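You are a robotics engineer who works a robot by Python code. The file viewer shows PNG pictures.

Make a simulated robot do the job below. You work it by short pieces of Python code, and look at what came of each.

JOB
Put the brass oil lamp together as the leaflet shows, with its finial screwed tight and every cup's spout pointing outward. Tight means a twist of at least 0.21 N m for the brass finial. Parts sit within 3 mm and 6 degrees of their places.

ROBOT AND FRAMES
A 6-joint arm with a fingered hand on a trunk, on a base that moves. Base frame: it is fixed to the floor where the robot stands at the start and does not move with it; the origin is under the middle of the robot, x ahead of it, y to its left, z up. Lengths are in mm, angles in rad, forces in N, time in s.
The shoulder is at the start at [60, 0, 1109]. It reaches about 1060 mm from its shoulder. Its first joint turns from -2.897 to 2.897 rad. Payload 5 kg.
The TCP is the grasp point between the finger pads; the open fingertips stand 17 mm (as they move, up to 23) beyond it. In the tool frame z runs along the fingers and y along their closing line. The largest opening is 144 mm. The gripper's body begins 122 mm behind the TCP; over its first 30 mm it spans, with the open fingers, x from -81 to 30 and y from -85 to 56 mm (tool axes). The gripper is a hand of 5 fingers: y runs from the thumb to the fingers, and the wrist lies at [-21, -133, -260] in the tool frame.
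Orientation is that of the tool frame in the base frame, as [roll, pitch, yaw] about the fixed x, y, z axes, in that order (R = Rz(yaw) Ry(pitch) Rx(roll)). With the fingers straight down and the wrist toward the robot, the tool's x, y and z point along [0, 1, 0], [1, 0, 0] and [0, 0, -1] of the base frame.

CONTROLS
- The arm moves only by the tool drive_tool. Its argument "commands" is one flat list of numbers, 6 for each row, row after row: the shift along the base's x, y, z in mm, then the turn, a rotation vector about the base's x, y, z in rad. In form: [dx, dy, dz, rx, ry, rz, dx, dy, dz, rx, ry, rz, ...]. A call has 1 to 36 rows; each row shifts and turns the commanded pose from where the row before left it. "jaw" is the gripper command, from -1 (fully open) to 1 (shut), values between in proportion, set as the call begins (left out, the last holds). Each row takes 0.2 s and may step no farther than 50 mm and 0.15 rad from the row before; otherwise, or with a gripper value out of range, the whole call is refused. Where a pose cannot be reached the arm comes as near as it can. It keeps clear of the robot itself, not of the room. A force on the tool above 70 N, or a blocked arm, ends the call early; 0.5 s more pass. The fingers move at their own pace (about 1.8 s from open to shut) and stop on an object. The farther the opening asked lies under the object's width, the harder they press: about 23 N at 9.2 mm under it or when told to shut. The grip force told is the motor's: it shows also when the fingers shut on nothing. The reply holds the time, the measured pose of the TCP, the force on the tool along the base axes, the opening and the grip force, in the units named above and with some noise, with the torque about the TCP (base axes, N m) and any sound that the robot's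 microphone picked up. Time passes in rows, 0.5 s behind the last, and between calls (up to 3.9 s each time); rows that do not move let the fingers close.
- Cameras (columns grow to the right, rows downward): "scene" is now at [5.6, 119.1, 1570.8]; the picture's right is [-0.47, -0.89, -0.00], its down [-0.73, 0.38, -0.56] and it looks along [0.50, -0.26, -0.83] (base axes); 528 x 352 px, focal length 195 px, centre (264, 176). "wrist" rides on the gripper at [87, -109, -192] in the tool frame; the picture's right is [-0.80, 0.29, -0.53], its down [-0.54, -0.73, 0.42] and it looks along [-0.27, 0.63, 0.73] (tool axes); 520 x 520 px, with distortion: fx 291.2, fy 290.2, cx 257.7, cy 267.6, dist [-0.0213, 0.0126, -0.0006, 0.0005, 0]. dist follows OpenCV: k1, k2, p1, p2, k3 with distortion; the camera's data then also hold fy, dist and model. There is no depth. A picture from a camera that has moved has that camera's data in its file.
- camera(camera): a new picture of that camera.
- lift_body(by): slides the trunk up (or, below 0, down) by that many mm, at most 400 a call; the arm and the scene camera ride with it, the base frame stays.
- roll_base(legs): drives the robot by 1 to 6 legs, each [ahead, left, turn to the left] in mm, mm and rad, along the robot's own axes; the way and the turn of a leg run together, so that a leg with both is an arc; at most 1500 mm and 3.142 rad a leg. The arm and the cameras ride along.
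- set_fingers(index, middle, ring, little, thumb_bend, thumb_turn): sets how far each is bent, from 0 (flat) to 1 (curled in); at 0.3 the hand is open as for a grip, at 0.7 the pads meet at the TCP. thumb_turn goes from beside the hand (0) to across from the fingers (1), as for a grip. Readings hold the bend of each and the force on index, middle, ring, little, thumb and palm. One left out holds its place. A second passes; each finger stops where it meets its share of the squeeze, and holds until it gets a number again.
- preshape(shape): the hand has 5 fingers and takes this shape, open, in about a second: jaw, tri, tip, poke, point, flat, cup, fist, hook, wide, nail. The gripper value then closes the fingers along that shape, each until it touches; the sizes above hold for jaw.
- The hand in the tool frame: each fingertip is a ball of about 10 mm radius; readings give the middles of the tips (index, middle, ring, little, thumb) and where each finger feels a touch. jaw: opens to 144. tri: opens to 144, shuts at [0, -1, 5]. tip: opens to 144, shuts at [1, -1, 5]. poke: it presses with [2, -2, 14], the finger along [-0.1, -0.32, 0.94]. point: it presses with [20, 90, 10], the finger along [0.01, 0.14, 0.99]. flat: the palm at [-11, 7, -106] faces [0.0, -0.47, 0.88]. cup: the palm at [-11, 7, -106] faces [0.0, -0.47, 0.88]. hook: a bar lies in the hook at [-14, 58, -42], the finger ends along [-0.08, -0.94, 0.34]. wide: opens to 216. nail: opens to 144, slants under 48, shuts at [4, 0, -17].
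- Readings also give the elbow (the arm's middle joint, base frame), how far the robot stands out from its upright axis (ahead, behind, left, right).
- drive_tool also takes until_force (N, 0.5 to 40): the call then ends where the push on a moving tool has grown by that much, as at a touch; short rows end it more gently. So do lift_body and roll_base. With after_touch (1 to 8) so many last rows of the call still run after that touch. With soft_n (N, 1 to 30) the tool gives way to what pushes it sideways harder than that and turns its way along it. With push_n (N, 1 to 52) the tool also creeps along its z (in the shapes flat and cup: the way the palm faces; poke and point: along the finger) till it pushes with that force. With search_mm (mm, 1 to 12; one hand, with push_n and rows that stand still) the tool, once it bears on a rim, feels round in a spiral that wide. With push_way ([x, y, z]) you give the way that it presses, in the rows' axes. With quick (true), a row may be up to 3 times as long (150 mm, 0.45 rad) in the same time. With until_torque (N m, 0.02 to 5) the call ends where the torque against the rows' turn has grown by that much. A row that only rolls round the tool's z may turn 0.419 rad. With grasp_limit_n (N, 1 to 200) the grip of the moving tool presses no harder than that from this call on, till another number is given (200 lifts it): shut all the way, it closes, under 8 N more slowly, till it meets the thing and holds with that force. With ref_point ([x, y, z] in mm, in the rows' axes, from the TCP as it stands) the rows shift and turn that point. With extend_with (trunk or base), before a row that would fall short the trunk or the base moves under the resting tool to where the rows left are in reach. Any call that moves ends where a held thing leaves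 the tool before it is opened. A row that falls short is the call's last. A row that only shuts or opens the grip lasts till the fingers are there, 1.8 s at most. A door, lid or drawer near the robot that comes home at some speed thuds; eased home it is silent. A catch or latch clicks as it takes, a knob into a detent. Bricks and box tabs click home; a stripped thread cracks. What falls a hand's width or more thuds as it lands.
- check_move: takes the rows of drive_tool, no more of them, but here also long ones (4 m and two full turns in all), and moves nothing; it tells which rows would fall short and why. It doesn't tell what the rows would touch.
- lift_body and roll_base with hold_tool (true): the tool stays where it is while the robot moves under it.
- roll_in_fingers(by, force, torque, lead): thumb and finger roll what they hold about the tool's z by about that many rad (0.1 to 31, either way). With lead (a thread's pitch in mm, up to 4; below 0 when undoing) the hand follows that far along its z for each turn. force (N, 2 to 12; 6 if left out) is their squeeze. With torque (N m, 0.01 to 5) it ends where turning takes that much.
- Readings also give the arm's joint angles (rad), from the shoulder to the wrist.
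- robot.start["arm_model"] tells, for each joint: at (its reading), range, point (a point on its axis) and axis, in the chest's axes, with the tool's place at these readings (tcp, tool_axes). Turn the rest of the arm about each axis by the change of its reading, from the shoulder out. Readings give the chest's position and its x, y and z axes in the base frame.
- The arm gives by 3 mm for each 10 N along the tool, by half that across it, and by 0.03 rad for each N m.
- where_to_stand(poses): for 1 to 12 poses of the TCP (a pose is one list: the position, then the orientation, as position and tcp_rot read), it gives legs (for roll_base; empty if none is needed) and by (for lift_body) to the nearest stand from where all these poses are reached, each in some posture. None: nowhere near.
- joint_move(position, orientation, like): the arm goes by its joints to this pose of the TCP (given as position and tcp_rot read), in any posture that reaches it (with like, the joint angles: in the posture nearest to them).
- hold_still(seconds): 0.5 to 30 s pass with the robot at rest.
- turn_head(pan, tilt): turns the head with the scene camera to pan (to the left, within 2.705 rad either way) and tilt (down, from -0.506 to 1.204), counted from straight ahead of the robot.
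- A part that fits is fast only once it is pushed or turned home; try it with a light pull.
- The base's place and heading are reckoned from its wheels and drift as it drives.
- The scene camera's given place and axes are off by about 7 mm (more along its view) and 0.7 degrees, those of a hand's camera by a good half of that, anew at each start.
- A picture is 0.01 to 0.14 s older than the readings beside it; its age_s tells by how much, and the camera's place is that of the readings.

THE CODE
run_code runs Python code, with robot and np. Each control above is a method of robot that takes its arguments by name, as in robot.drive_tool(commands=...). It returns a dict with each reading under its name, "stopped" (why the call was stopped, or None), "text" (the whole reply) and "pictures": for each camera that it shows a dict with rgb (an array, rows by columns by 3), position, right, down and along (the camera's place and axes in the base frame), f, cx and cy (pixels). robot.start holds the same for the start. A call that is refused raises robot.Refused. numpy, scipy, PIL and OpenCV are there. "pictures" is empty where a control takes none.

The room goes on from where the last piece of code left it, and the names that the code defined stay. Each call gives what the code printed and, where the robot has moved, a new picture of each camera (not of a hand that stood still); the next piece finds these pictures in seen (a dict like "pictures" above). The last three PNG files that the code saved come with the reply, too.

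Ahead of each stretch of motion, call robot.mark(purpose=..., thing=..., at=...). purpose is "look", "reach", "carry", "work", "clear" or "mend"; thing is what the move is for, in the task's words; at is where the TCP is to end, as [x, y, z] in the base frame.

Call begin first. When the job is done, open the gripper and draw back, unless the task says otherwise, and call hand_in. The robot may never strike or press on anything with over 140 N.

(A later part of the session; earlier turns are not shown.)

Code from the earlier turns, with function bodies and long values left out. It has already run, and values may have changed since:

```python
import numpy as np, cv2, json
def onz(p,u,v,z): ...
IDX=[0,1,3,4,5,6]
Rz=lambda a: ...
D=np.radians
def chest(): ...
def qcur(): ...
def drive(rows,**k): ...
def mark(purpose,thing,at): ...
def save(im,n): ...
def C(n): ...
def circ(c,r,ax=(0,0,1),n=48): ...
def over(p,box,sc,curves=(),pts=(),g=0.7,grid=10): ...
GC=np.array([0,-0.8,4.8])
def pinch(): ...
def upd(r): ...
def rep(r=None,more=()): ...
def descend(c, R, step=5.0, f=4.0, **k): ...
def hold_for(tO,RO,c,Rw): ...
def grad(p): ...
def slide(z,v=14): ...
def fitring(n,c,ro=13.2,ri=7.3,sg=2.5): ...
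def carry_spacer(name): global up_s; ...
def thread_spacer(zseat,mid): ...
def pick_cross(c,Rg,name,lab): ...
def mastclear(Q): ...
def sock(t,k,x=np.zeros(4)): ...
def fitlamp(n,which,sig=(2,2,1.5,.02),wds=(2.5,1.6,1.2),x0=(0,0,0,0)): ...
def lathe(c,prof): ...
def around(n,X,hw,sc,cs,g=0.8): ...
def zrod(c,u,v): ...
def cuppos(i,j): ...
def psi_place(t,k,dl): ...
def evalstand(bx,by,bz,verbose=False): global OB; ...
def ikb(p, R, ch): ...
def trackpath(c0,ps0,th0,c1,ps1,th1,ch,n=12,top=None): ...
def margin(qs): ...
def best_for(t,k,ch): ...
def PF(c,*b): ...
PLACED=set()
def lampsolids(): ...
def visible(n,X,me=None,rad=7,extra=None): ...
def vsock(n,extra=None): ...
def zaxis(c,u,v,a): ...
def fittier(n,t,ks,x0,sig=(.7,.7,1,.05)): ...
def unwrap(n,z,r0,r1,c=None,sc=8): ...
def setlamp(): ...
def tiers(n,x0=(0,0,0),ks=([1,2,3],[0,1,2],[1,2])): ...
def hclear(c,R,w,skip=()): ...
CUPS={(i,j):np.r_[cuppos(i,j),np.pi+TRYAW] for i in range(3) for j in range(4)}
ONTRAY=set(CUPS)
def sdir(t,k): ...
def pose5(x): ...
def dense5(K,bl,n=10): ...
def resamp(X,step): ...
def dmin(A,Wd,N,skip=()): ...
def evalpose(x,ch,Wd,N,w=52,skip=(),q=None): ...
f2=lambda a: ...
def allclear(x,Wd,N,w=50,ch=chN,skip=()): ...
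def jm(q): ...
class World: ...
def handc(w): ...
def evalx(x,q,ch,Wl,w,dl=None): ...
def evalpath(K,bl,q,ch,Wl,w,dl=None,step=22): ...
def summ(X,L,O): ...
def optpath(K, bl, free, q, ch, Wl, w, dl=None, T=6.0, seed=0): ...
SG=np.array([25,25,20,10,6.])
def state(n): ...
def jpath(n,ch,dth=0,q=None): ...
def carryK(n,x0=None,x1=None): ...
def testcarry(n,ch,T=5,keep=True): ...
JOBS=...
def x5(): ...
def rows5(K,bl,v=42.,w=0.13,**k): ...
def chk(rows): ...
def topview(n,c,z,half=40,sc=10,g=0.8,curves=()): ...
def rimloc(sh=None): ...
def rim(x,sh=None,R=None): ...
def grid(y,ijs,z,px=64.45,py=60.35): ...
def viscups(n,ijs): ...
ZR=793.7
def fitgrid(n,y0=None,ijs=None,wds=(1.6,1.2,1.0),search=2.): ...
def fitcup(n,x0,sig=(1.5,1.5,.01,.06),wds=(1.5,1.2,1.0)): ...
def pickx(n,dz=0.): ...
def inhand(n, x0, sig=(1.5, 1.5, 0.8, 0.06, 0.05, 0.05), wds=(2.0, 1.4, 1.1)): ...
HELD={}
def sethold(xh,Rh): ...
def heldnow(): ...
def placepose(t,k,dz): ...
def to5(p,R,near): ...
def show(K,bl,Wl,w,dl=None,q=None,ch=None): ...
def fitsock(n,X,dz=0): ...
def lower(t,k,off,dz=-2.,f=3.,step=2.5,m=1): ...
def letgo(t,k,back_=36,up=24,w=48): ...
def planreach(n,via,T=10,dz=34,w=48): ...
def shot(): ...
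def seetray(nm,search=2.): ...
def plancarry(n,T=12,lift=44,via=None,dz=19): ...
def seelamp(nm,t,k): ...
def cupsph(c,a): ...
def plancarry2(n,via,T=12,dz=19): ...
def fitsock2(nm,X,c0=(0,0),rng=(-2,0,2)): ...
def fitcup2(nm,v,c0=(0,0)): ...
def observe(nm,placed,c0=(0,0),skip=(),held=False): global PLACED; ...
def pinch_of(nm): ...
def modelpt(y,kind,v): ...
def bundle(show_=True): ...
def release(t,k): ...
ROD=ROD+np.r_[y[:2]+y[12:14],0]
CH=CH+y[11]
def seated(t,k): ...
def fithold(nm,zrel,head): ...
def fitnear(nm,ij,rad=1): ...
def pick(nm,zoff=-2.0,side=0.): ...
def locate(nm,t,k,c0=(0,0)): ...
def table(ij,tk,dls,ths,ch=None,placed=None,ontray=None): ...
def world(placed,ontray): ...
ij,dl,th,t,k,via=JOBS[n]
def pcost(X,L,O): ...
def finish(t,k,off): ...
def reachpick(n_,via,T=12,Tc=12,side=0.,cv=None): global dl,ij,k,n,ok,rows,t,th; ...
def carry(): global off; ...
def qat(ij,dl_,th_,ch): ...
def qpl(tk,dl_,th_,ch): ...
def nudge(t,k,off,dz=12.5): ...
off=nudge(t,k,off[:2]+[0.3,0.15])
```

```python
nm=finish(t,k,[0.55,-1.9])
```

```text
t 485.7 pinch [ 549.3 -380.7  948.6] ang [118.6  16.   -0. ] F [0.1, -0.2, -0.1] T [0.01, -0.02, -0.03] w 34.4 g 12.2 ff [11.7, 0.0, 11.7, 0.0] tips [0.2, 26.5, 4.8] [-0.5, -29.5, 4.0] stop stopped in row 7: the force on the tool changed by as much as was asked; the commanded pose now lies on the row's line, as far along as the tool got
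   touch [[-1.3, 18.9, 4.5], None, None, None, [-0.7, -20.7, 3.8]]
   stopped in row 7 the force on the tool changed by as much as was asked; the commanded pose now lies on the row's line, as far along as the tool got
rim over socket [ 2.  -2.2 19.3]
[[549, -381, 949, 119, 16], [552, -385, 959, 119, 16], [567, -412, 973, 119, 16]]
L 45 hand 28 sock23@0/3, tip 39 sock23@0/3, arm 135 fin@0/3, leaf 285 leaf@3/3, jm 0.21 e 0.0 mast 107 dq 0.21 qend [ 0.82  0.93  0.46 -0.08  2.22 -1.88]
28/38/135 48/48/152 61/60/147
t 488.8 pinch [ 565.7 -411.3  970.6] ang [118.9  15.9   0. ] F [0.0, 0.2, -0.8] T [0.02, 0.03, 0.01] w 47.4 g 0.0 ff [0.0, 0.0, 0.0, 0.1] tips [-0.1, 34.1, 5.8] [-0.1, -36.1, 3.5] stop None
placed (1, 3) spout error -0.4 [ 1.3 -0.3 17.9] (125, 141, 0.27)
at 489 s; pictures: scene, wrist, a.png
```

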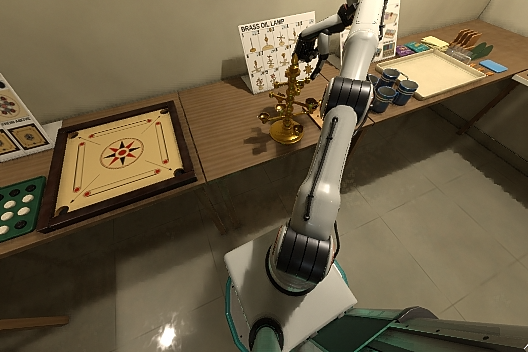

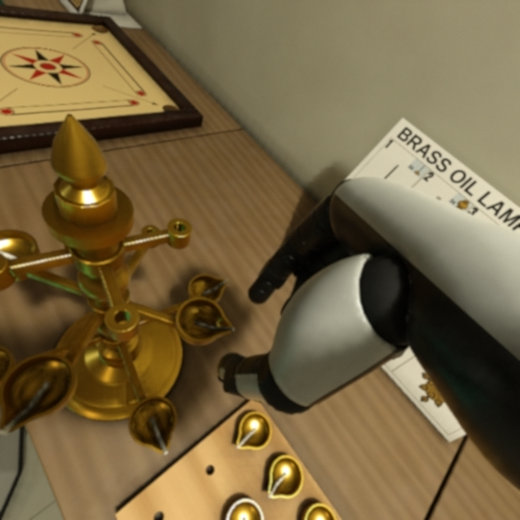

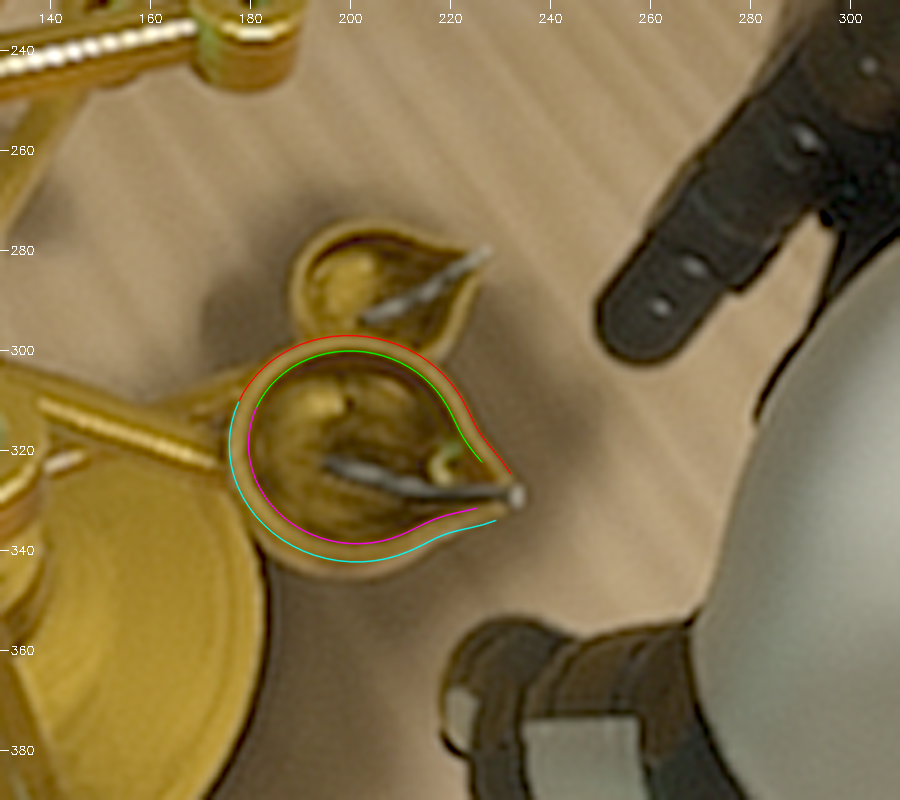

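```python
table((1,1),(1,0),(5,10,14,18),(10,14,18))
table((1,1),(1,0),(5,10,14,18),(10,14,18),ch=[50,-41,1070])
JOBS[7]=((1,1),12,14,1,0,[(610,-480,1050,-25,8),(600,-370,1090,-85,10),(605,-250,1015,-130,14)])
ch2=np.array([50,-41,1070.]);n=7;ij,dl,th,t,k,via=JOBS[n]
Wl=World(PLACED,ONTRAY-{ij},('arm10',));x0=pickx(7)
for name,K,ch in(('lift',[x0,x0+[0,0,200,0,0]],None),('roll',[x0+[0,0,200,0,0],x0+[94,0,200,0,0]],None)):
    X,L=resamp(dense5(K,[0,0]),20);o=[]
    for x in X:
        c_=chest()+[x[0]-x0[0],0,max(0,x[2]-x0[2]-60)];q,e=ikb(*pose5(x),c_);a=evalx(x,q,c_,Wl,40,dl);o.append('%d/%d'%(a['hand'][0],a['arm'][0]))
    print(name,o)
xs=x0+[94,0,200,0,0];q,e=ikb(*pose5(xs),ch2);x1=np.r_[sock(1,0)+[0,0,32],psi_place(1,0,dl),th]
K=[xs]+[np.array(v,float) for v in via]+[x1];bl=[0,80,80,30,0]
K,b,it=optpath(K,bl,{1:SG,2:SG,3:SG*.6},q,ch2,Wl,40,dl,T=25);print(it,b,q[IDX].round(2));show(K,bl,Wl,40,dl,q,ch2)
```

```text
(1, 1) -> (1, 0) [-44.5 -42.5 930. ]
10   5: 27/23/ 30  0.55 > 17 -1.00  | 10: 24/23/ 41  0.48 > 13 -1.00  | 14: 22/23/ 49  0.43 > 10 -1.00  | 18: 21/22/ 58  0.38 >  6 -1.00  
14   5: 27/22/ 39  0.45 > 19 -1.00  | 10: 25/23/ 51  0.38 > 15 -1.00  | 14: 23/24/ 56  0.33 > 12 -1.00  | 18: 21/22/ 61  0.29 >  9 -1.00  
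18   5: 27/21/ 41  0.34 > 21 -1.00  | 10: 25/23/ 49  0.28 > 17 -1.00  | 14: 23/25/ 55  0.24 > 14 -1.00  | 18: 22/23/ 63  0.21 > 11 -1.00  
(1, 1) -> (1, 0) [  50.  -41. 1070.]
10   5: 27/23/ 30  0.23 > 17  0.25  | 10: 24/23/ 41  0.15 > 13  0.32  | 14: 22/23/ 49  0.08 > 10  0.38  | 18: 21/22/ 58  0.02 >  6  0.40  
14   5: 27/22/ 39  0.15 > 19  0.24  | 10: 25/23/ 51  0.07 > 15  0.31  | 14: 23/24/ 56  0.01 > 12  0.35  | 18: 21/22/ 61 -1.00 >  9  0.36  
18   5: 27/21/ 41  0.08 > 21  0.25  | 10: 25/23/ 49 -1.00 > 17  0.28  | 14: 23/25/ 55 -1.00 > 14  0.29  | 18: 22/23/ 63 -0.05 > 11  0.31  
lift ['27/52', '24/61', '26/66', '34/73', '46/80', '59/89', '70/100', '80/113', '92/126', '94/134', '98/143', '104/152']
roll ['104/152', '105/145', '107/140', '110/137', '110/135', '111/135']
228 935.0024290586161 [ 0.79  0.36  1.66 -0.58  0.59  0.89]
[[600, -549, 992, 8, 14], [578, -494, 1032, -22, 9], [634, -341, 1059, -73, 13], [595, -231, 1011, -110, 17], [571, -265, 963, -135, 14]]
L 642 hand 14 sock21@30/30, tip 20 sock21@30/30, arm 115 fin@5/30, cup 5 sock10@30/30, leaf 270 leaf@29/30, jm 0.20 e 0.0 mast 107 dq 0.15 qend [ 0.4   0.73  1.17 -0.94  2.5   2.62]
111/113/135/131 104/102/122/118 99/94/116/107 97/89/116/96 94/87/122/85 72/91/134/76 55/88/153/74 41/76/173/65 49/54/192/58 47/39/205/50 38/34/213/46 50/46/215/48 42/37/213/52 35/32/197/42 23/23/171/24 14/20/145/5 14/20/145/5
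at 489 s; pictures: none, as the robot has not moved
```

```python
JOBS[7]=((1,1),9,15,1,0,[(600,-480,1035,-25,10),(634,-341,1060,-75,13),(600,-235,1008,-120,16)])
reachpick(7,[(565,-500,965,80,15),(515,-565,875,22,14)],T=10,Tc=0)
```

```text
142 717
[[566, -411, 971, 119, 16], [558, -467, 932, 76, 17], [521, -517, 883, 20, 13], [506, -549, 826, 5, 15]]
L 513 hand 24 cup03@24/24, tip 23 cup13@2/24, arm 61 sock23@24/24, leaf 274 leaf@10/24, jm 0.24 e 0.0 mast 107 dq 0.19 qend [ 0.78  0.39  1.7  -0.68  0.54  1.07]
42/25/147 38/22/165 41/29/165 48/40/159 52/46/151 57/54/143 57/50/133 50/44/122 44/40/110 40/38/98 36/38/84 31/46/71 24/25/61 24/25/61
19 ok True
t 492.9 pinch [ 507.1 -549.5  826.5] ang [ 4.8 15.5  0.4] F [0.0, -0.7, 0.1] T [0.0, 0.01, -0.03] w 47.4 g 0.1 ff [0.0, 0.0, 0.0, 0.0] tips [-0.1, 34.1, 5.8] [-0.1, -36.1, 3.5] stop None
[ 0.775  0.387  1.688 -0.658  0.543  1.054]
W103 near fit [-0.8  -0.45  0.09] (460, 564, 0.29)
[ -1.7   0.2 -32.7]
W103 near fit [-0.8  -0.45  0.09] (460, 564, 0.29)
t 494.7 pinch [ 504.6 -549.2  791.4] ang [ 4.9 14.5  0.1] F [-0.1, 0.0, 0.3] T [0.0, 0.01, 0.0] w 47.4 g 0.0 ff [0.0, 0.1, 0.0, 0.0] tips [-0.1, 34.1, 5.8] [-0.1, -36.1, 3.5] stop None
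W104 near fit [-0.41  0.01  1.52] (461, 564, 0.25)
cup from pinch [1.19 0.3  3.86]
t 496.8 pinch [ 504.7 -549.1  791.6] ang [ 4.8 14.5  0.1] F [-0.1, 0.3, -0.6] T [-0.01, -0.02, -0.03] w 34.9 g 12.6 ff [10.7, 0.0, 10.7, 0.1] tips [-0.3, 27.2, 6.7] [0.5, -28.6, 3.9] stop None
   mean force [-0.07, -0.02, 0.31]
   touch [[1.3, 19.9, 5.6], None, None, None, [-1.4, -20.4, 3.4]]
W105 hold from pinch [ 0.84 -0.41  3.86] heading 175.9 (82, 141, 0.33)
picked True [ 0.771  0.428  1.723 -0.757  0.48   1.185]
at 497 s; pictures: scene, wrist, b.png, a.png
```

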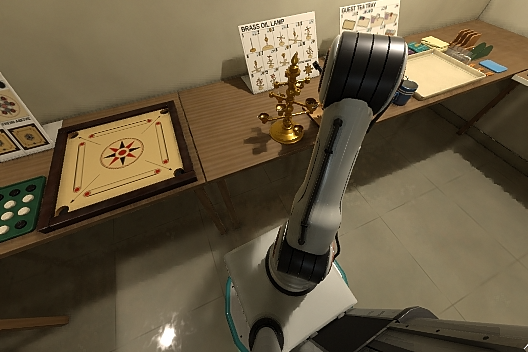

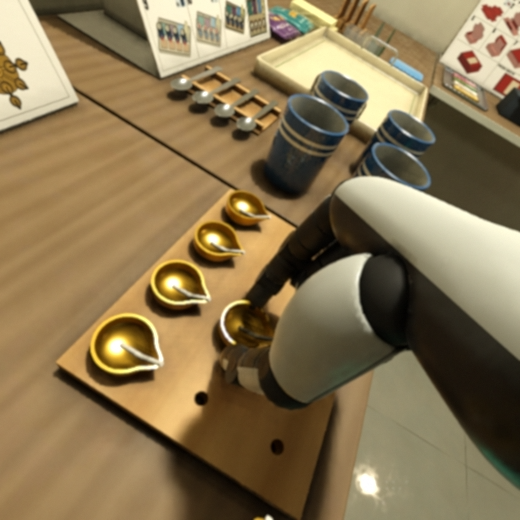

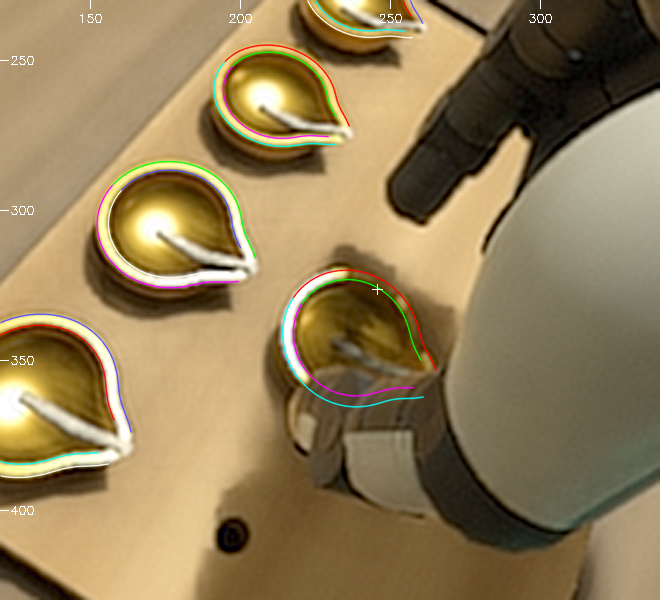

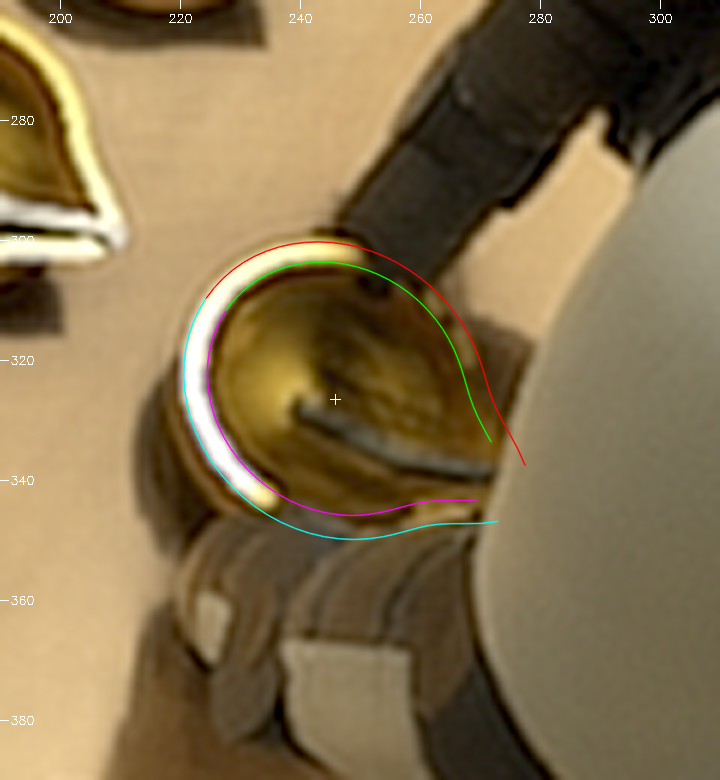

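```python
mark('carry','cup 8',placepose(t,k,0)[0])
r=slide(pinch()[2]+60,v=18);ONTRAY.discard(ij);rep()
assert r['stopped'] is None and r['width']>32
r=upd(robot.lift_body(by=140));rep()
r=upd(robot.roll_base(legs=[[94,0,0]]));rep();print(r['robot x, y, heading'],chest())
nm=shot();g_=fitgrid(nm,search=2.5) if viscups(nm,sorted(ONTRAY)) else None
print(vsock(nm))
c=C(nm);save(over(c,(0,100,420,520),2.4,[k_ for v in sorted(ONTRAY) for k_ in rim(CUPS[v])]+[circ(sock(*v),9.5) for v in vsock(nm)]+[k_ for v in sorted(PLACED) if visible(nm,sock(*v)+[0,0,CH],v) for k_ in rim(np.r_[sock(*v)+[0,0,CH],sdir(*v)])],grid=50),'a.png')
rows,ok=plancarry2(n,JOBS[n][5],T=20,dz=16)
```

```text
t 498.5 pinch [ 505.2 -548.4  851.2] ang [ 4.8 14.5  0. ] F [0.9, 0.6, -1.3] T [0.06, -0.01, 0.0] w 35.5 g 12.0 ff [10.9, 0.0, 10.7, 0.0] tips [-0.3, 27.2, 6.7] [0.5, -28.6, 3.9] stop None
   touch [[0.5, 20.1, 4.8], None, None, None, [-0.6, -20.2, 2.9]]
t 500.8 pinch [ 504.6 -548.6  991.4] ang [ 4.9 14.5  0.1] F [1.1, 0.6, 0.6] T [-0.02, 0.0, -0.02] w 35.5 g 11.9 ff [10.8, 0.0, 10.8, 0.0] tips [-0.3, 27.2, 6.7] [0.5, -28.6, 3.9] stop None
   touch [[1.4, 20.1, 5.0], None, None, None, [-0.9, -20.1, 2.5]]
t 502.2 pinch [ 600.  -548.6  989.9] ang [ 5.  14.5  0.1] F [0.5, -0.3, 0.2] T [0.0, -0.01, -0.01] w 35.5 g 11.5 ff [10.9, 0.0, 10.7, 0.0] tips [-0.3, 27.2, 6.7] [0.5, -28.6, 3.9] stop None
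   touch [[1.1, 20.4, 4.9], None, None, None, [-0.8, -19.5, 2.1]]
[50.5, -41.9, -0.004] [  50.   -41.5 1069.3]
W106 grid [(2, 0)] [ 511.  -548.7] -1.75 (97, 141, 0.33)
[]
185 928
[[600, -549, 990, 5, 14], [593, -478, 1042, -31, 9], [641, -323, 1049, -67, 18], [593, -231, 1002, -114, 13], [572, -265, 961, -138, 14]]
L 642 hand 17 sock21@30/30, tip 24 sock21@30/30, arm 117 fin@4/30, cup 3 sock10@30/30, leaf 267 leaf@30/30, jm 0.22 e 0.0 mast 107 dq 0.14 qend [ 0.41  0.74  1.15 -0.92  2.51  2.66]
110/112/130/130 104/103/119/118 101/97/116/107 101/93/120/98 92/93/129/86 66/93/142/79 42/81/162/65 45/54/184/57 50/38/202/51 43/34/213/49 46/39/215/48 44/42/211/51 40/37/204/51 34/33/187/41 24/25/166/20 17/23/145/3 17/23/145/3
23 ok False min hand 17 cup 3
at 502 s; pictures: scene, wrist, a.png
```

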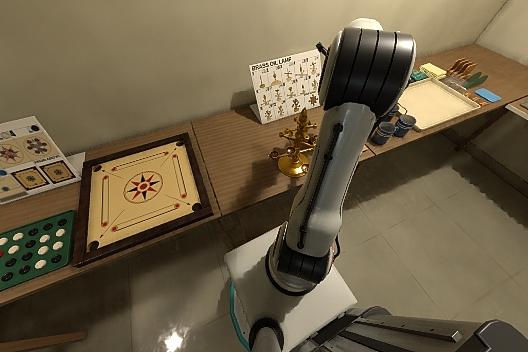

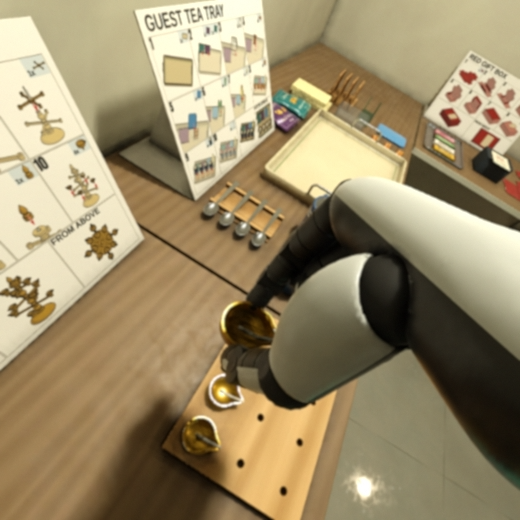

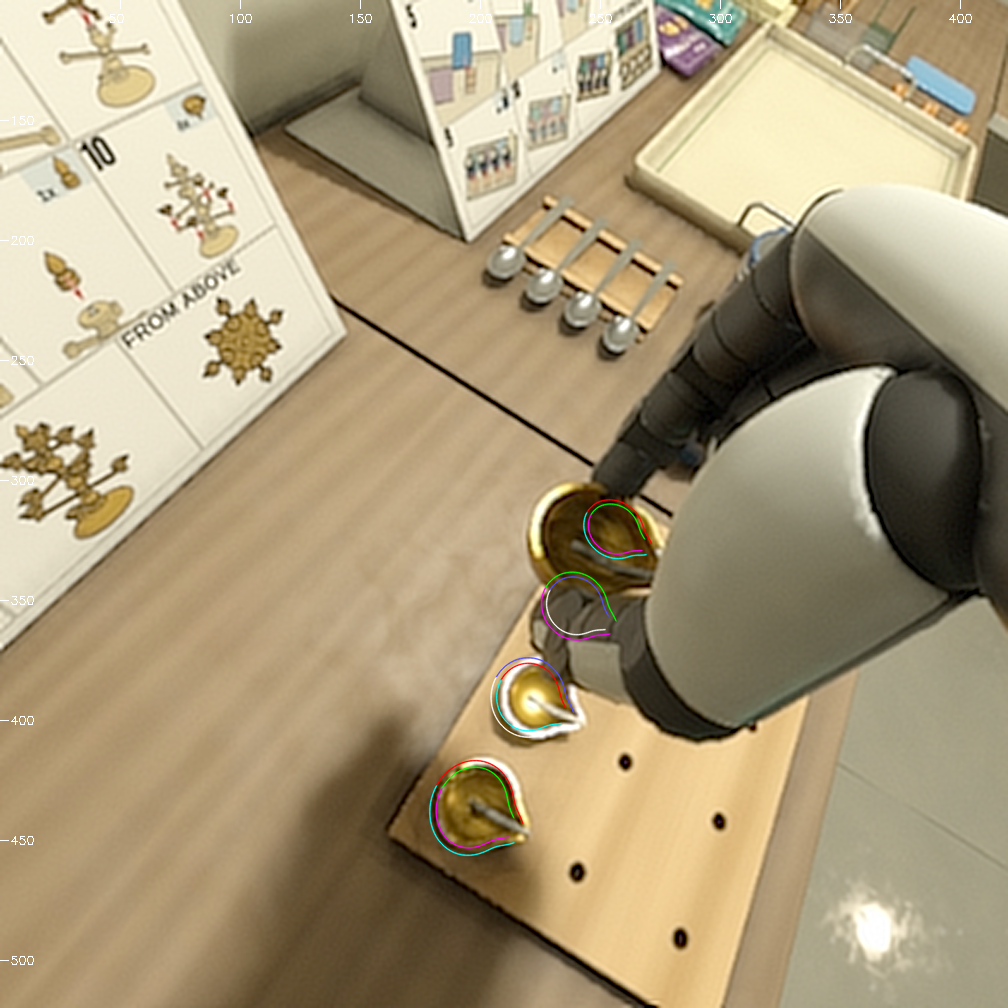

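```python
CUPS.update(grid(np.r_[506.0,-548.8,D(-3.97)],list(CUPS),ZR,64.05,60.0))
c=C(nm);ds=[]
for v,uv in(((1,1),(260.4,417.4)),((1,0),(240.3,463.5)),((0,1),(299.8,442.2)),((0,0),(283.4,491))):
    X=onz(c,*uv,775.8);ds.append(X[:2]-CUPS[v][:2]);print(v,ds[-1].round(1))
rows,ok=plancarry2(n,[(593,-478,1042,-31,10),(641,-323,1049,-70,16),(593,-235,1004,-118,14)],T=10,dz=18)
if ok and np.abs(np.mean(ds,0)).max()<4:
    r=drive(rows);rep();print(qcur()[IDX]);off=locate(shot(),t,k)
```

```text
(1, 1) [-0.3 -0.2]
(1, 0) [-0.3  0.1]
(0, 1) [-0.8 -0.4]
(0, 0) [-0.4  0. ]
92 923
[[600, -549, 990, 5, 14], [594, -467, 1042, -32, 12], [654, -315, 1030, -68, 16], [591, -232, 993, -119, 14], [572, -265, 963, -138, 14]]
L 642 hand 17 sock21@30/30, tip 22 sock21@30/30, arm 110 fin@4/30, cup 5 sock10@30/30, leaf 259 leaf@18/30, jm 0.21 e 0.0 mast 107 dq 0.14 qend [ 0.41  0.74  1.15 -0.93  2.52  2.66]
110/112/130/130 102/101/115/115 98/93/109/103 94/89/111/93 83/90/120/80 60/85/136/74 40/74/160/61 51/50/184/56 43/37/203/53 41/35/214/53 46/40/216/52 46/46/212/52 39/38/204/50 37/36/191/41 28/28/169/22 17/22/145/4 17/22/145/4
23 ok True min hand 17 cup 5
t 507.7 pinch [ 572.1 -264.8  964.3] ang [-137.5   14.5    0.1] F [-0.5, -0.3, -0.2] T [0.0, 0.01, -0.01] w 35.4 g 12.1 ff [11.0, 0.1, 10.9, 0.0] tips [-0.2, 25.8, 4.7] [0.5, -28.6, 3.9] stop None
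   touch [[0.2, 18.4, 4.9], None, None, None, [-1.0, -21.0, 3.1]]
[ 0.4    0.735  1.148 -0.935  2.527  2.649]
W107 [('s', (2, 0)), ('s', (2, 1)), ('s', (2, 3)), ('c', (0, 0)), ('c', (0, 3)), ('c', (1, 3))] res px [-0.4, 0.1, 0.1, 0.2, 0.2, -0.3, 0.3, -0.2, -0.3, 0.1, 0.0, -0.0] socket offset [ 1.87 -0.61 -0.09]
W107 held cup [ 571.8 -266.   968.1] heading 33.0 tilt [-2.2 -0.2] (72, 141, 0.35) from pinch [1.  0.7 3.9]
  held model over socket [ 0.2  0.3 36.8] seen-model [ 0.6 -0.9 -0. ]
at 508 s; pictures: scene, wrist, a.png
```

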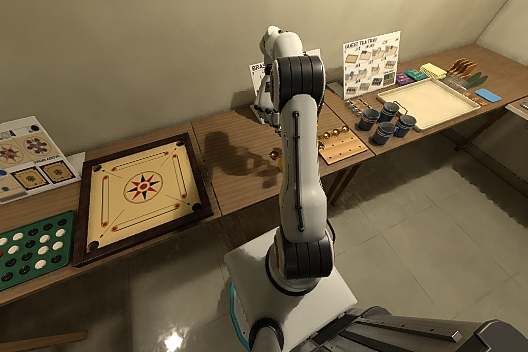

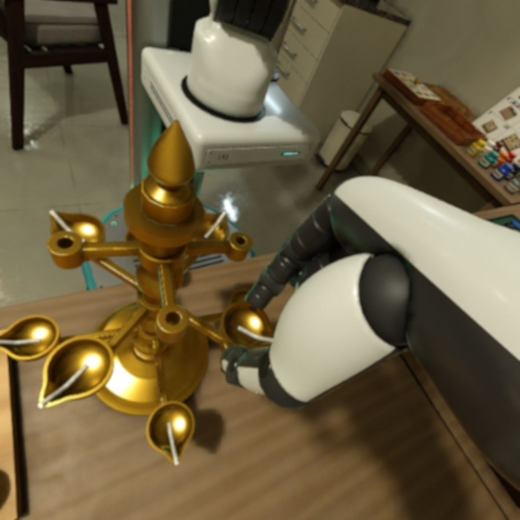

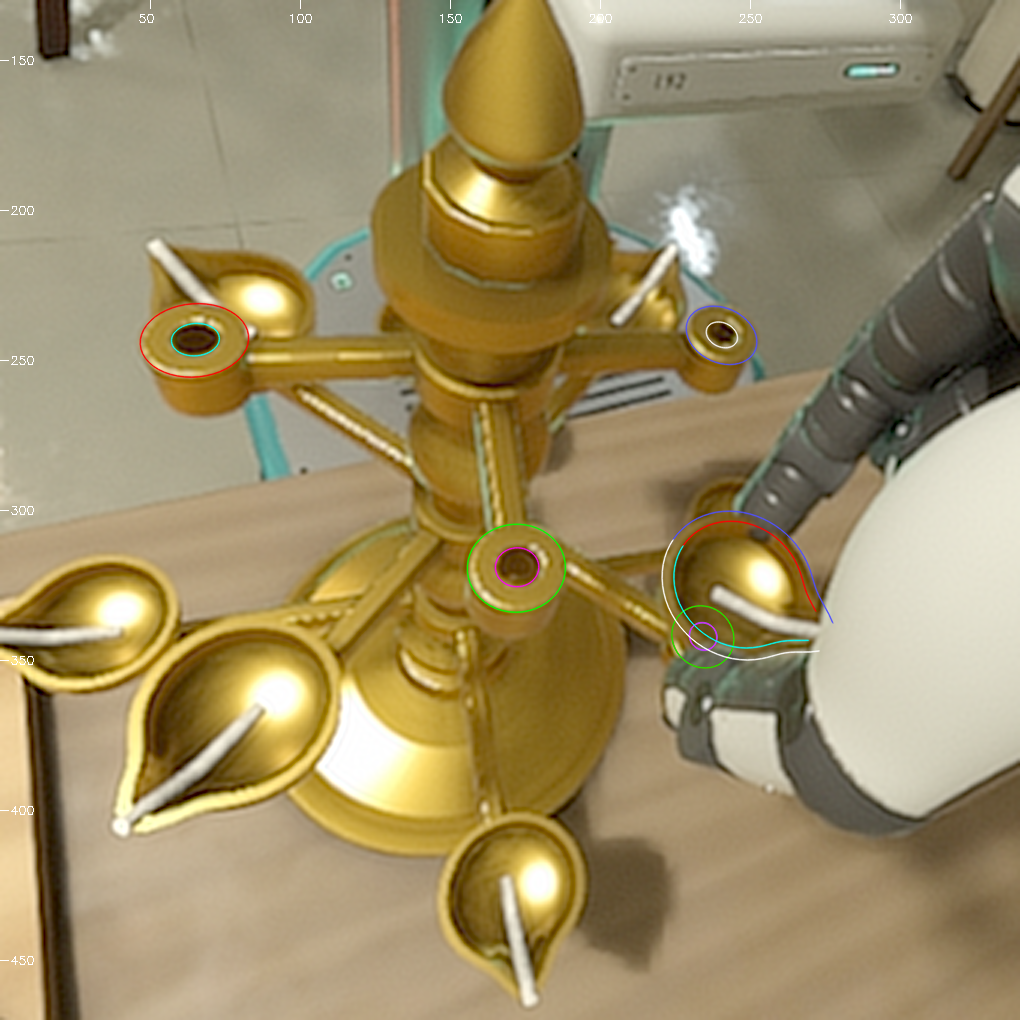

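```python
nm=finish(t,k,[1.4,-0.05])
```

```text
t 510.1 pinch [ 573.4 -264.4  946.2] ang [-137.5   14.5    0.2] F [0.7, -0.2, 1.5] T [-0.01, 0.0, 0.01] w 35.8 g 12.7 ff [11.2, 0.0, 11.3, 0.0] tips [-0.2, 25.8, 4.7] [-0.6, -30.2, 3.9] stop stopped in row 9: the force on the tool changed by as much as was asked; the commanded pose now lies on the row's line, as far along as the tool got
   touch [[0.5, 19.2, 5.1], None, None, None, [-0.3, -20.7, 3.0]]
   stopped in row 9 the force on the tool changed by as much as was asked; the commanded pose now lies on the row's line, as far along as the tool got
rim over socket [ 1.5  0.7 18.7]
[[573, -264, 946, -137, 14], [577, -261, 957, -137, 14], [600, -240, 970, -137, 14]]
L 45 hand 21 sock21@0/3, tip 33 sock21@1/3, arm 141 fin@0/3, leaf 253 leaf@3/3, jm 0.22 e 0.0 mast 107 dq 0.06 qend [ 0.36  0.79  1.04 -0.99  2.64  2.61]
20/33/140 40/42/159 53/54/166
t 512.9 pinch [ 598.5 -241.8  971.8] ang [-137.5   14.6    0.1] F [0.2, 0.1, -0.6] T [-0.01, -0.01, 0.01] w 48.1 g 0.0 ff [0.0, 0.0, 0.0, 0.1] tips [-0.2, 34.1, 6.2] [-0.4, -35.3, 4.4] stop None
placed (1, 0) spout error 1.7 [ 0.5  0.  17.9] (99, 141, 0.33)
at 513 s; pictures: scene, wrist, a.png
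```

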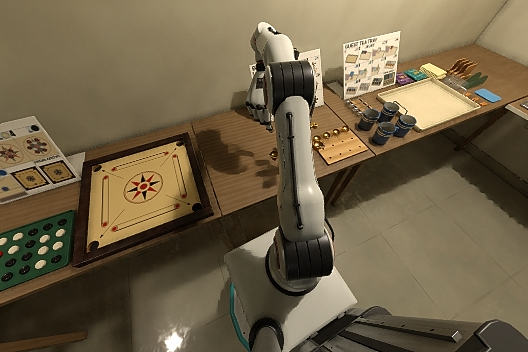

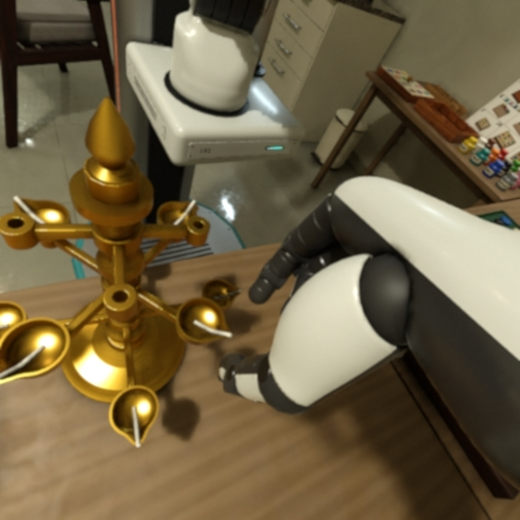

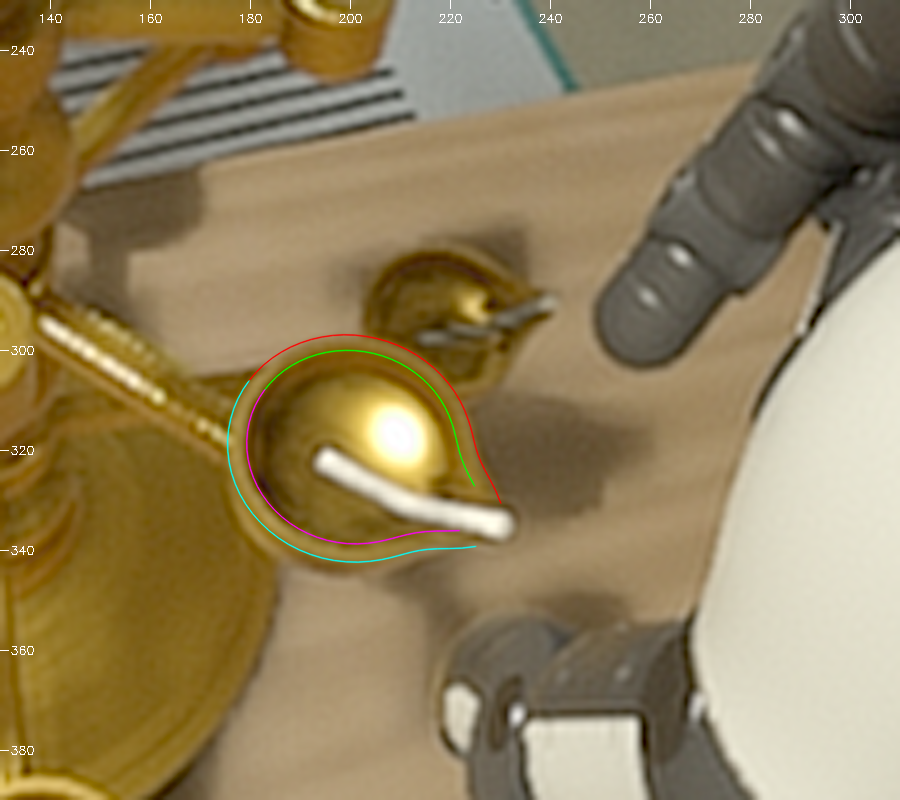

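```python
ROD=ROD+[0.6,-0.3,0];setlamp()
c950=[50,-41.5,950.]
table((2,2),(2,2),(-36,-33,-30),(0,6,12),ch=c950)
table((2,2),(2,0),(-36,-33,-30),(0,6,12),ch=c950)
table((2,0),(2,1),(32,36,40,44),(8,12,16,20,24,28),ch=c950)
table((2,3),(2,2),(-25,-15,-5),(0,6,12),ch=c950,ontray={(2,3)})
table((2,3),(2,0),(-25,-15,-5),(0,6,12),ch=c950,ontray={(2,3)})
table((2,1),(2,3),(10,20,30),(6,12,18),ch=c950,ontray={(2,1)},placed=PLACED|{(2,0),(2,1),(2,2)})
```

```text
(2, 2) -> (2, 2) [ 50.  -41.5 950. ]
0 -36:  7/12/ 15  0.73 > 13  0.50  |-33:  5/10/ 19  0.78 > 15  0.48  |-30:  3/ 9/ 22  0.82 > 17  0.46  
6 -36:  7/11/ 17  0.91 > 15  0.43  |-33:  5/ 9/ 18  0.94 > 17  0.41  |-30:  3/ 8/ 20  0.98 > 19  0.39  
12 -36:  6/ 9/ 16  1.05 > 16  0.37  |-33:  5/ 8/ 18  1.06 > 18  0.35  |-30:  3/ 7/ 19  1.00 > 20  0.32  
(2, 2) -> (2, 0) [ 50.  -41.5 950. ]
0 -36:  7/12/ 15  0.73 > 13  0.72  |-33:  5/10/ 19  0.78 > 15  0.74  |-30:  3/ 9/ 22  0.82 > 17  0.75  
6 -36:  7/11/ 17  0.91 > 15  0.80  |-33:  5/ 9/ 18  0.94 > 17  0.82  |-30:  3/ 8/ 20  0.98 > 19  0.76  
12 -36:  6/ 9/ 16  1.05 > 16  0.76  |-33:  5/ 8/ 18  1.06 > 18  0.71  |-30:  3/ 7/ 19  1.00 > 20  0.65  
(2, 0) -> (2, 1) [ 50.  -41.5 950. ]
8  32:  5/12/  5  0.21 > 18  0.22  | 36:  7/13/ 13  0.20 > 15  0.30  | 40: 10/14/ 21  0.21 > 12  0.37  | 44: 12/16/ 29  0.24 > 10  0.44  
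12  32:  5/12/ 15  0.16 > 19  0.29  | 36:  7/13/ 24  0.18 > 16  0.37  | 40: 10/15/ 32  0.22 > 14  0.44  | 44: 12/15/ 41  0.27 > 11  0.51  
16  32:  5/11/ 26  0.15 > 20  0.36  | 36:  7/12/ 36  0.19 > 18  0.43  | 40:  9/14/ 45  0.25 > 15  0.50  | 44: 12/13/ 54  0.31 > 12  0.57  
20  32:  5/10/ 39  0.17 > 22  0.41  | 36:  7/11/ 48  0.23 > 19  0.48  | 40:  9/12/ 58  0.30 > 16  0.55  | 44: 11/10/ 66  0.37 > 13  0.55  
24  32:  4/ 9/ 43  0.21 > 23  0.46  | 36:  6/10/ 53  0.29 > 20  0.53  | 40:  8/11/ 62  0.36 > 17  0.56  | 44: 11/13/ 68  0.44 > 15  0.52  
28  32:  4/ 8/ 45  0.28 > 24  0.49  | 36:  6/ 9/ 56  0.35 > 21  0.57  | 40:  8/10/ 64  0.43 > 19  0.54  | 44: 10/10/ 69  0.51 > 16  0.50  
(2, 3) -> (2, 2) [ 50.  -41.5 950. ]
0 -25: 46/24/ 44  0.63 > 20  0.43  |-15: 44/22/ 55  0.77 > 27  0.36  | -5: 44/22/ 66  0.88 > 33  0.30  
6 -25: 47/27/ 54  0.82 > 22  0.36  |-15: 44/23/ 63  0.91 > 29  0.29  | -5: 44/22/ 76  0.74 > 35  0.22* 
12 -25: 47/31/ 56  0.92 > 24  0.29  |-15: 45/25/ 70  0.74 > 30  0.21  | -5: 44/22/ 82  0.58 > 36  0.14* 
(2, 3) -> (2, 0) [ 50.  -41.5 950. ]
0 -25: 46/24/ 44  0.63 > 20  0.65  |-15: 44/22/ 55  0.77 > 27  0.44  | -5: 44/22/ 66  0.88 > 33  0.20  
6 -25: 47/27/ 54  0.82 > 22  0.65  |-15: 44/23/ 63  0.91 > 29  0.42  | -5: 44/22/ 76  0.74 > 35  0.14  
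12 -25: 47/31/ 56  0.92 > 24  0.55  |-15: 45/25/ 70  0.74 > 30  0.32  | -5: 44/22/ 82  0.58 > 36 -1.00  
(2, 1) -> (2, 3) [ 50.  -41.5 950. ]
6  10: 102/45/ 25  0.49 > 28  0.47  | 20: 100/39/ 34  0.36 > 23  0.53  | 30: 98/27/ 49  0.28 > 19  0.60  
12  10: 102/47/ 22  0.34 > 29  0.53  | 20: 99/37/ 40  0.24 > 24  0.60  | 30: 98/34/ 63  0.22 > 20  0.68  
18  10: 101/43/ 26  0.19 > 31  0.59  | 20: 99/41/ 52  0.13 > 25  0.67  | 30: 98/46/ 80  0.22 > 21  0.75
at 513 s; pictures: none, as the robot has not moved
```

```python
table((2,1),(2,1),(32,35,38),(6,10,14),ch=c950)
JOBS[8]=((2,1),35,10,2,1,[(500,-520,930,20,6),(400,-380,1050,-30,8),(455,-228,1048,-62,12)])
JOBS[9]=((2,3),-33,8,2,2,[(500,-620,900,-38,8),(400,-450,1020,-45,8),(395,-320,1045,-47,8)])
JOBS[10]=((2,2),-18,7,2,0,[(590,-590,900,15,5),(625,-490,1010,85,4),(598,-358,1042,138,6)])
JOBS[11]=((2,0),40,20,2,3,[(570,-515,870,44,20),(520,-500,996,78,18),(480,-410,1040,105,20)])
n=8;ij,dl,th,t,k,via=JOBS[n];Wl=World(PLACED,ONTRAY)
for dz in range(154,30,-20):
    c_=chest()-[0,0,154-dz];x=pickx(n,dz);q,e=ikb(*pose5(x),c_);a=evalx(x,q,c_,Wl,48);print(dz,f2(a['hand']),f2(a['arm']),q[IDX].round(2))
rows,ok=planreach(n,[(610,-245,1010,-120,13),(650,-330,1045,-70,12),(600,-500,1010,5,8)],T=22,dz=154)
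```

```text
(2, 1) -> (2, 1) [ 50.  -41.5 950. ]
6  32:  5/11/ 52  0.27 > 17  0.17  | 35:  6/13/ 58  0.27 > 15  0.23  | 38:  8/14/ 64  0.28 > 13  0.29  
10  32:  5/12/ 62  0.24 > 19  0.26  | 35:  6/13/ 69  0.25 > 17  0.32  | 38:  8/15/ 76  0.28 > 14  0.37  
14  32:  5/11/ 73  0.23 > 20  0.33  | 35:  6/12/ 81  0.26 > 18  0.38  | 38:  8/14/ 88  0.30 > 16  0.44  
154 99 cup13 148 sock23 [ 0.92  0.4   1.7   0.09  0.44 -0.1 ]
134 91 cup13 134 sock23 [ 0.92  0.4   1.7   0.09  0.44 -0.1 ]
114 85 cup13 121 sock23 [ 0.92  0.4   1.7   0.09  0.44 -0.1 ]
94 83 cup13 109 sock23 [ 0.92  0.4   1.7   0.09  0.44 -0.1 ]
74 73 cup03 99 sock23 [ 0.92  0.4   1.7   0.09  0.44 -0.1 ]
54 59 tray20 90 sock23 [ 0.92  0.4   1.7   0.09  0.44 -0.1 ]
34 42 tray20 82 sock23 [ 0.92  0.4   1.7   0.09  0.44 -0.1 ]
218 1091
[[598, -242, 972, -137, 15], [602, -236, 993, -104, 10], [681, -305, 1047, -60, 24], [590, -519, 1002, -3, 12], [570, -553, 946, 31, 10]]
L 758 hand 39 sock21@6/35, tip 23 cup10@0/35, arm 92 fin@25/35, leaf 245 leaf@15/35, jm 0.21 e 0.0 mast 107 dq 0.26 qend [ 0.92  0.4   1.7   0.09  0.44 -0.1 ]
39/23/166 44/28/180 40/31/192 39/35/202 43/38/213 56/47/224 56/51/231 59/54/228 65/61/211 53/72/184 40/87/149 55/84/115 67/82/95 81/75/93 82/79/102 85/85/114 88/90/125 94/99/141 98/105/148
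27 ok True
at 513 s; pictures: none, as the robot has not moved
```

```python
rows,ok=planreach(n,[(612,-238,1005,-112,13),(668,-315,1047,-62,16),(595,-510,1005,0,10)],T=15,dz=154)
assert ok
mark('reach','cup 9',pose5(pickx(n))[0]);r=drive(rows);rep();assert r['stopped'] is None
r=upd(robot.lift_body(by=-120));rep();print(chest(),qcur()[IDX])
nm=shot();xc=fitnear(nm,ij);print((xc[:3]-pinch()).round(1));ok=False
save(over(C(nm),(120,230,340,430),3,[k_ for v in sorted(ONTRAY) for k_ in rim(CUPS[v]+xc-CUPS[ij])],pts=[pinch()],grid=50),'b.png')
if r['stopped'] is None and np.linalg.norm((xc[:2]-pinch()[:2]))<5 and qcur()[5]>0.2:
    ok=pick(nm);print('picked',ok,qcur()[IDX])
```

```text
149 1090
[[598, -242, 972, -137, 15], [594, -229, 1005, -111, 11], [655, -308, 1034, -53, 11], [601, -488, 1017, -4, 16], [570, -553, 946, 31, 10]]
L 758 hand 39 sock21@7/35, tip 23 cup10@0/35, arm 89 fin@27/35, leaf 254 leaf@0/35, jm 0.20 e 0.0 mast 107 dq 0.25 qend [ 0.92  0.4   1.7   0.09  0.44 -0.1 ]
39/23/166 45/30/185 41/40/194 39/37/202 40/38/209 48/46/214 47/40/215 44/37/213 46/38/203 52/48/185 41/65/160 52/77/130 63/80/103 77/75/90 77/71/91 75/72/102 80/80/119 91/95/139 98/105/148
27 ok True
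t 519.4 pinch [ 570.8 -553.1  944.4] ang [30.6  9.9 -0. ] F [0.6, -0.3, -0.3] T [0.0, 0.02, -0.02] w 48.1 g 0.0 ff [0.0, 0.1, 0.1, 0.0] tips [-0.2, 34.1, 6.2] [-0.4, -35.3, 4.4] stop None
t 521.4 pinch [ 571.3 -552.7  824. ] ang [30.6 10.  -0. ] F [-0.4, -0.4, 0.4] T [0.02, -0.02, -0.04] w 48.1 g 0.0 ff [0.0, 0.0, 0.0, 0.0] tips [-0.2, 34.1, 6.2] [-0.4, -35.3, 4.4] stop None
[ 50.  -43.  949.6] [ 0.904  0.4    1.712  0.056  0.426 -0.052]
W109 near fit [ 0.08 -0.68 -0.3 ] (235, 423, 0.27)
[ -1.3  -1.2 -30.6]
W109 near fit [ 0.08 -0.68 -0.3 ] (235, 423, 0.27)
t 523.2 pinch [ 570.8 -553.3  790.3] ang [31.1 10.  -0.1] F [-0.1, -0.1, -0.4] T [0.02, -0.02, 0.02] w 48.1 g 0.1 ff [0.0, 0.0, 0.0, 0.0] tips [-0.2, 34.1, 6.2] [-0.4, -35.3, 4.4] stop None
W110 near fit [ 1.02 -0.18  1.21] (225, 423, 0.28)
cup from pinch [ 0.03 -0.17  4.64]
picked False [ 0.909  0.445  1.737  0.141  0.351 -0.11 ]
at 523 s; pictures: scene, wrist, b.png
```

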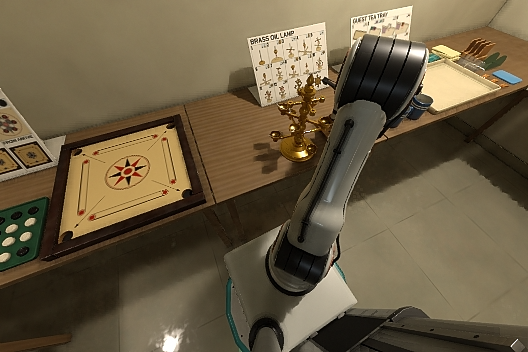

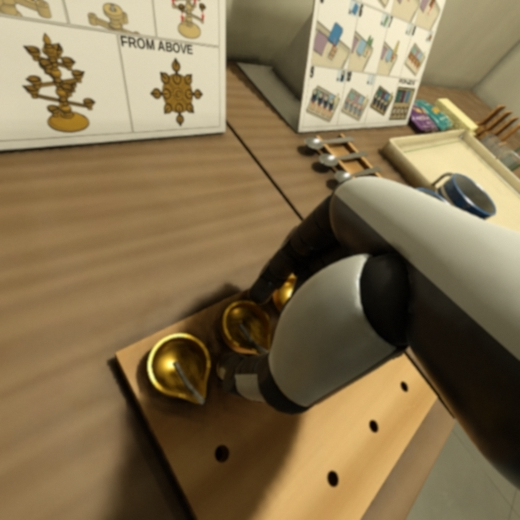

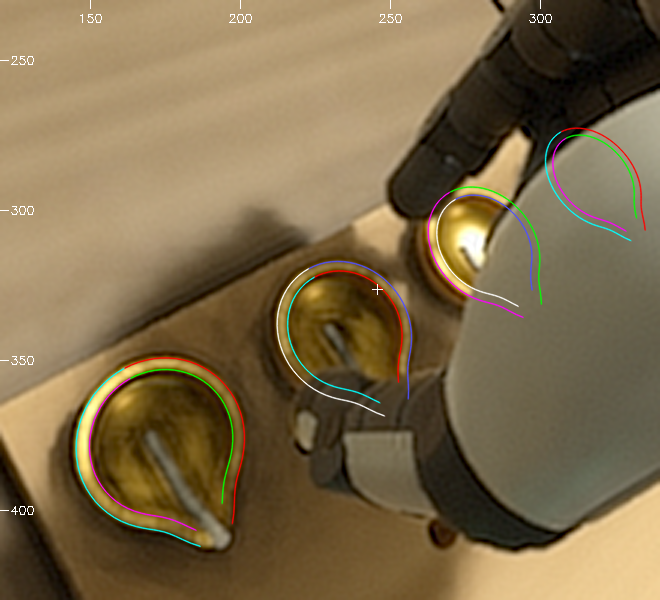

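```python
rows=np.zeros((6,6));rows[0,2]=1.6
r=drive(rows,jaw=1.0,grasp_limit_n=12);rep()
nm=shot();xc=fitnear(nm,ij);zr=xc[2]-pinch()[2];print(zr);xh=fithold(nm,zr,xc[3]);sethold(xh,Rz(xh[3]))
save(over(C(nm),(190,260,310,390),6,rim(xh),pts=[pinch()],grid=20),'a.png')
rows,ok=plancarry(n,T=25,dz=17)
```

```text
t 524.9 pinch [ 569.9 -554.   790.5] ang [31.1  9.9 -0.1] F [-0.1, 1.0, 0.5] T [0.02, 0.01, 0.0] w 33.3 g 12.0 ff [10.6, 0.1, 10.6, 0.0] tips [0.4, 28.4, 7.2] [0.2, -28.3, 4.0] stop None
   mean force [-0.27, -0.09, 0.13]
   touch [[0.4, 19.8, 5.0], None, None, None, [0.4, -19.2, 3.4]]
W111 near fit [-0.42 -0.65 -0.01] (187, 423, 0.35)
3.22284945408137
W111 hold from pinch [ 0.51 -0.6   3.22] heading 176.2 (89, 141, 0.25)
255 954
[[570, -554, 790, 31, 10], [570, -554, 842, 31, 10], [506, -516, 945, 11, 12], [400, -380, 1067, -30, 4], [443, -266, 1067, -54, 13], [518, -254, 1037, -69, 10]]
L 572 hand 13 tray22@0/26, tip 7 tray22@0/26, arm 69 sock23@0/26, cup 5 sock21@26/26, leaf 220 leaf@0/26, jm 0.25 e 0.0 mast 47 dq 0.13 qend [ 0.2   0.19  1.47 -1.5   2.54  1.55]
12/7/68/16 50/34/85/39 62/68/87/61 66/65/96/81 54/64/97/76 39/68/92/75 38/43/96/64 43/38/110/52 42/51/129/58 43/48/146/61 37/37/159/41 44/38/173/34 45/33/171/17 22/14/169/4 22/14/169/4
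21 ok True min hand 22 cup 5
at 525 s; pictures: scene, wrist, a.png
```

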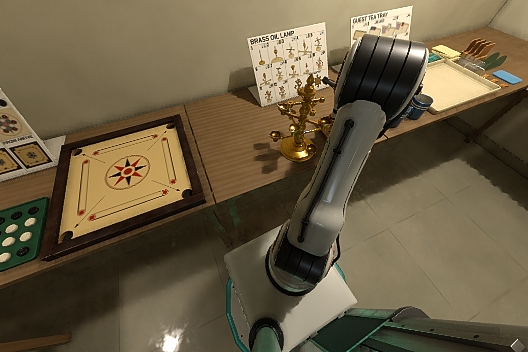

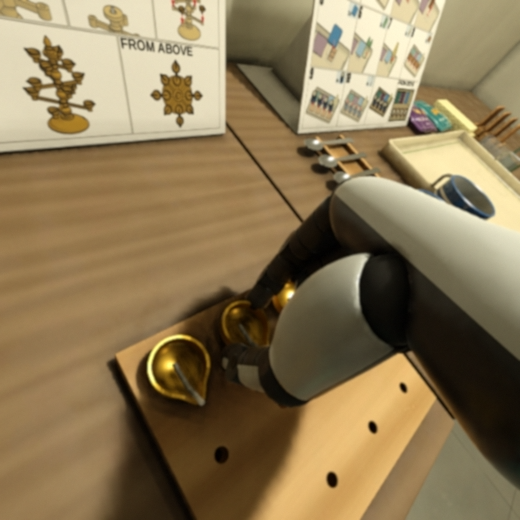

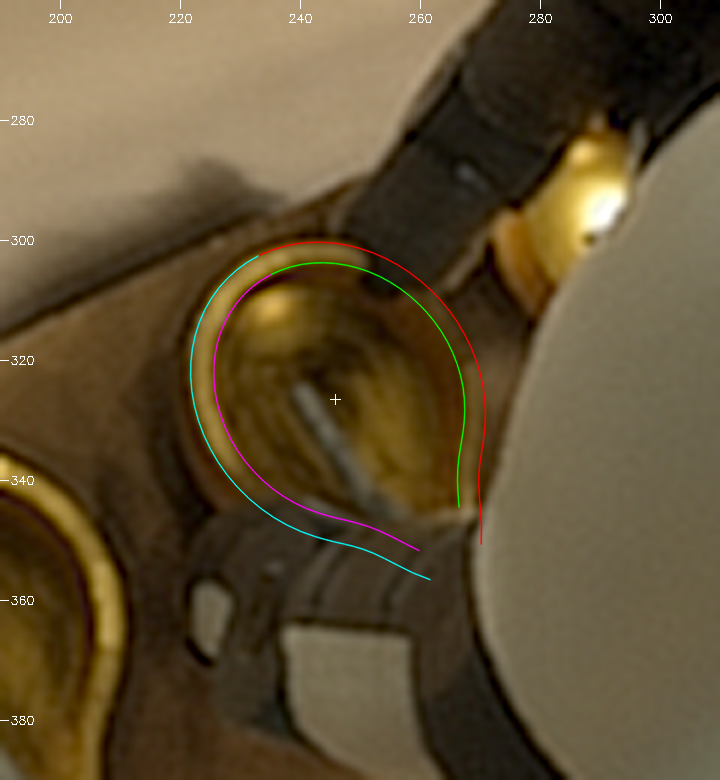

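```python
carry()
```

```text
t 529.6 pinch [ 515.3 -251.8 1038.8] ang [-69.    9.7  -0.3] F [0.0, -0.6, -0.6] T [0.03, -0.05, -0.02] w 34.4 g 12.4 ff [11.1, 0.0, 11.1, 0.1] tips [0.8, 26.7, 6.2] [0.2, -28.3, 4.0] stop None
   touch [[1.6, 20.0, 4.3], None, None, None, [-0.7, -19.3, 3.7]]
[ 0.195  0.194  1.456 -1.525  2.56   1.524]
W112 [('s', (2, 0)), ('s', (2, 2)), ('s', (2, 3)), ('c', (0, 0)), ('c', (1, 0)), ('c', (1, 3))] res px [-0.2, -0.2, -0.0, 0.1, 0.3, -0.0, -0.2, 0.2, -0.0, -0.0, 0.1, -0.0] socket offset [-1.26  1.61 -0.26]
W112 held cup [ 515.4 -252.8 1042. ] heading 75.3 tilt [0.2 0.2] (68, 141, 0.34) from pinch [ 1.  -0.3  3.2]
  held model over socket [-2.2  2.2 36.3] seen-model [ 0.5 -0.3 -0. ]
at 530 s; pictures: scene, wrist, a.png
```

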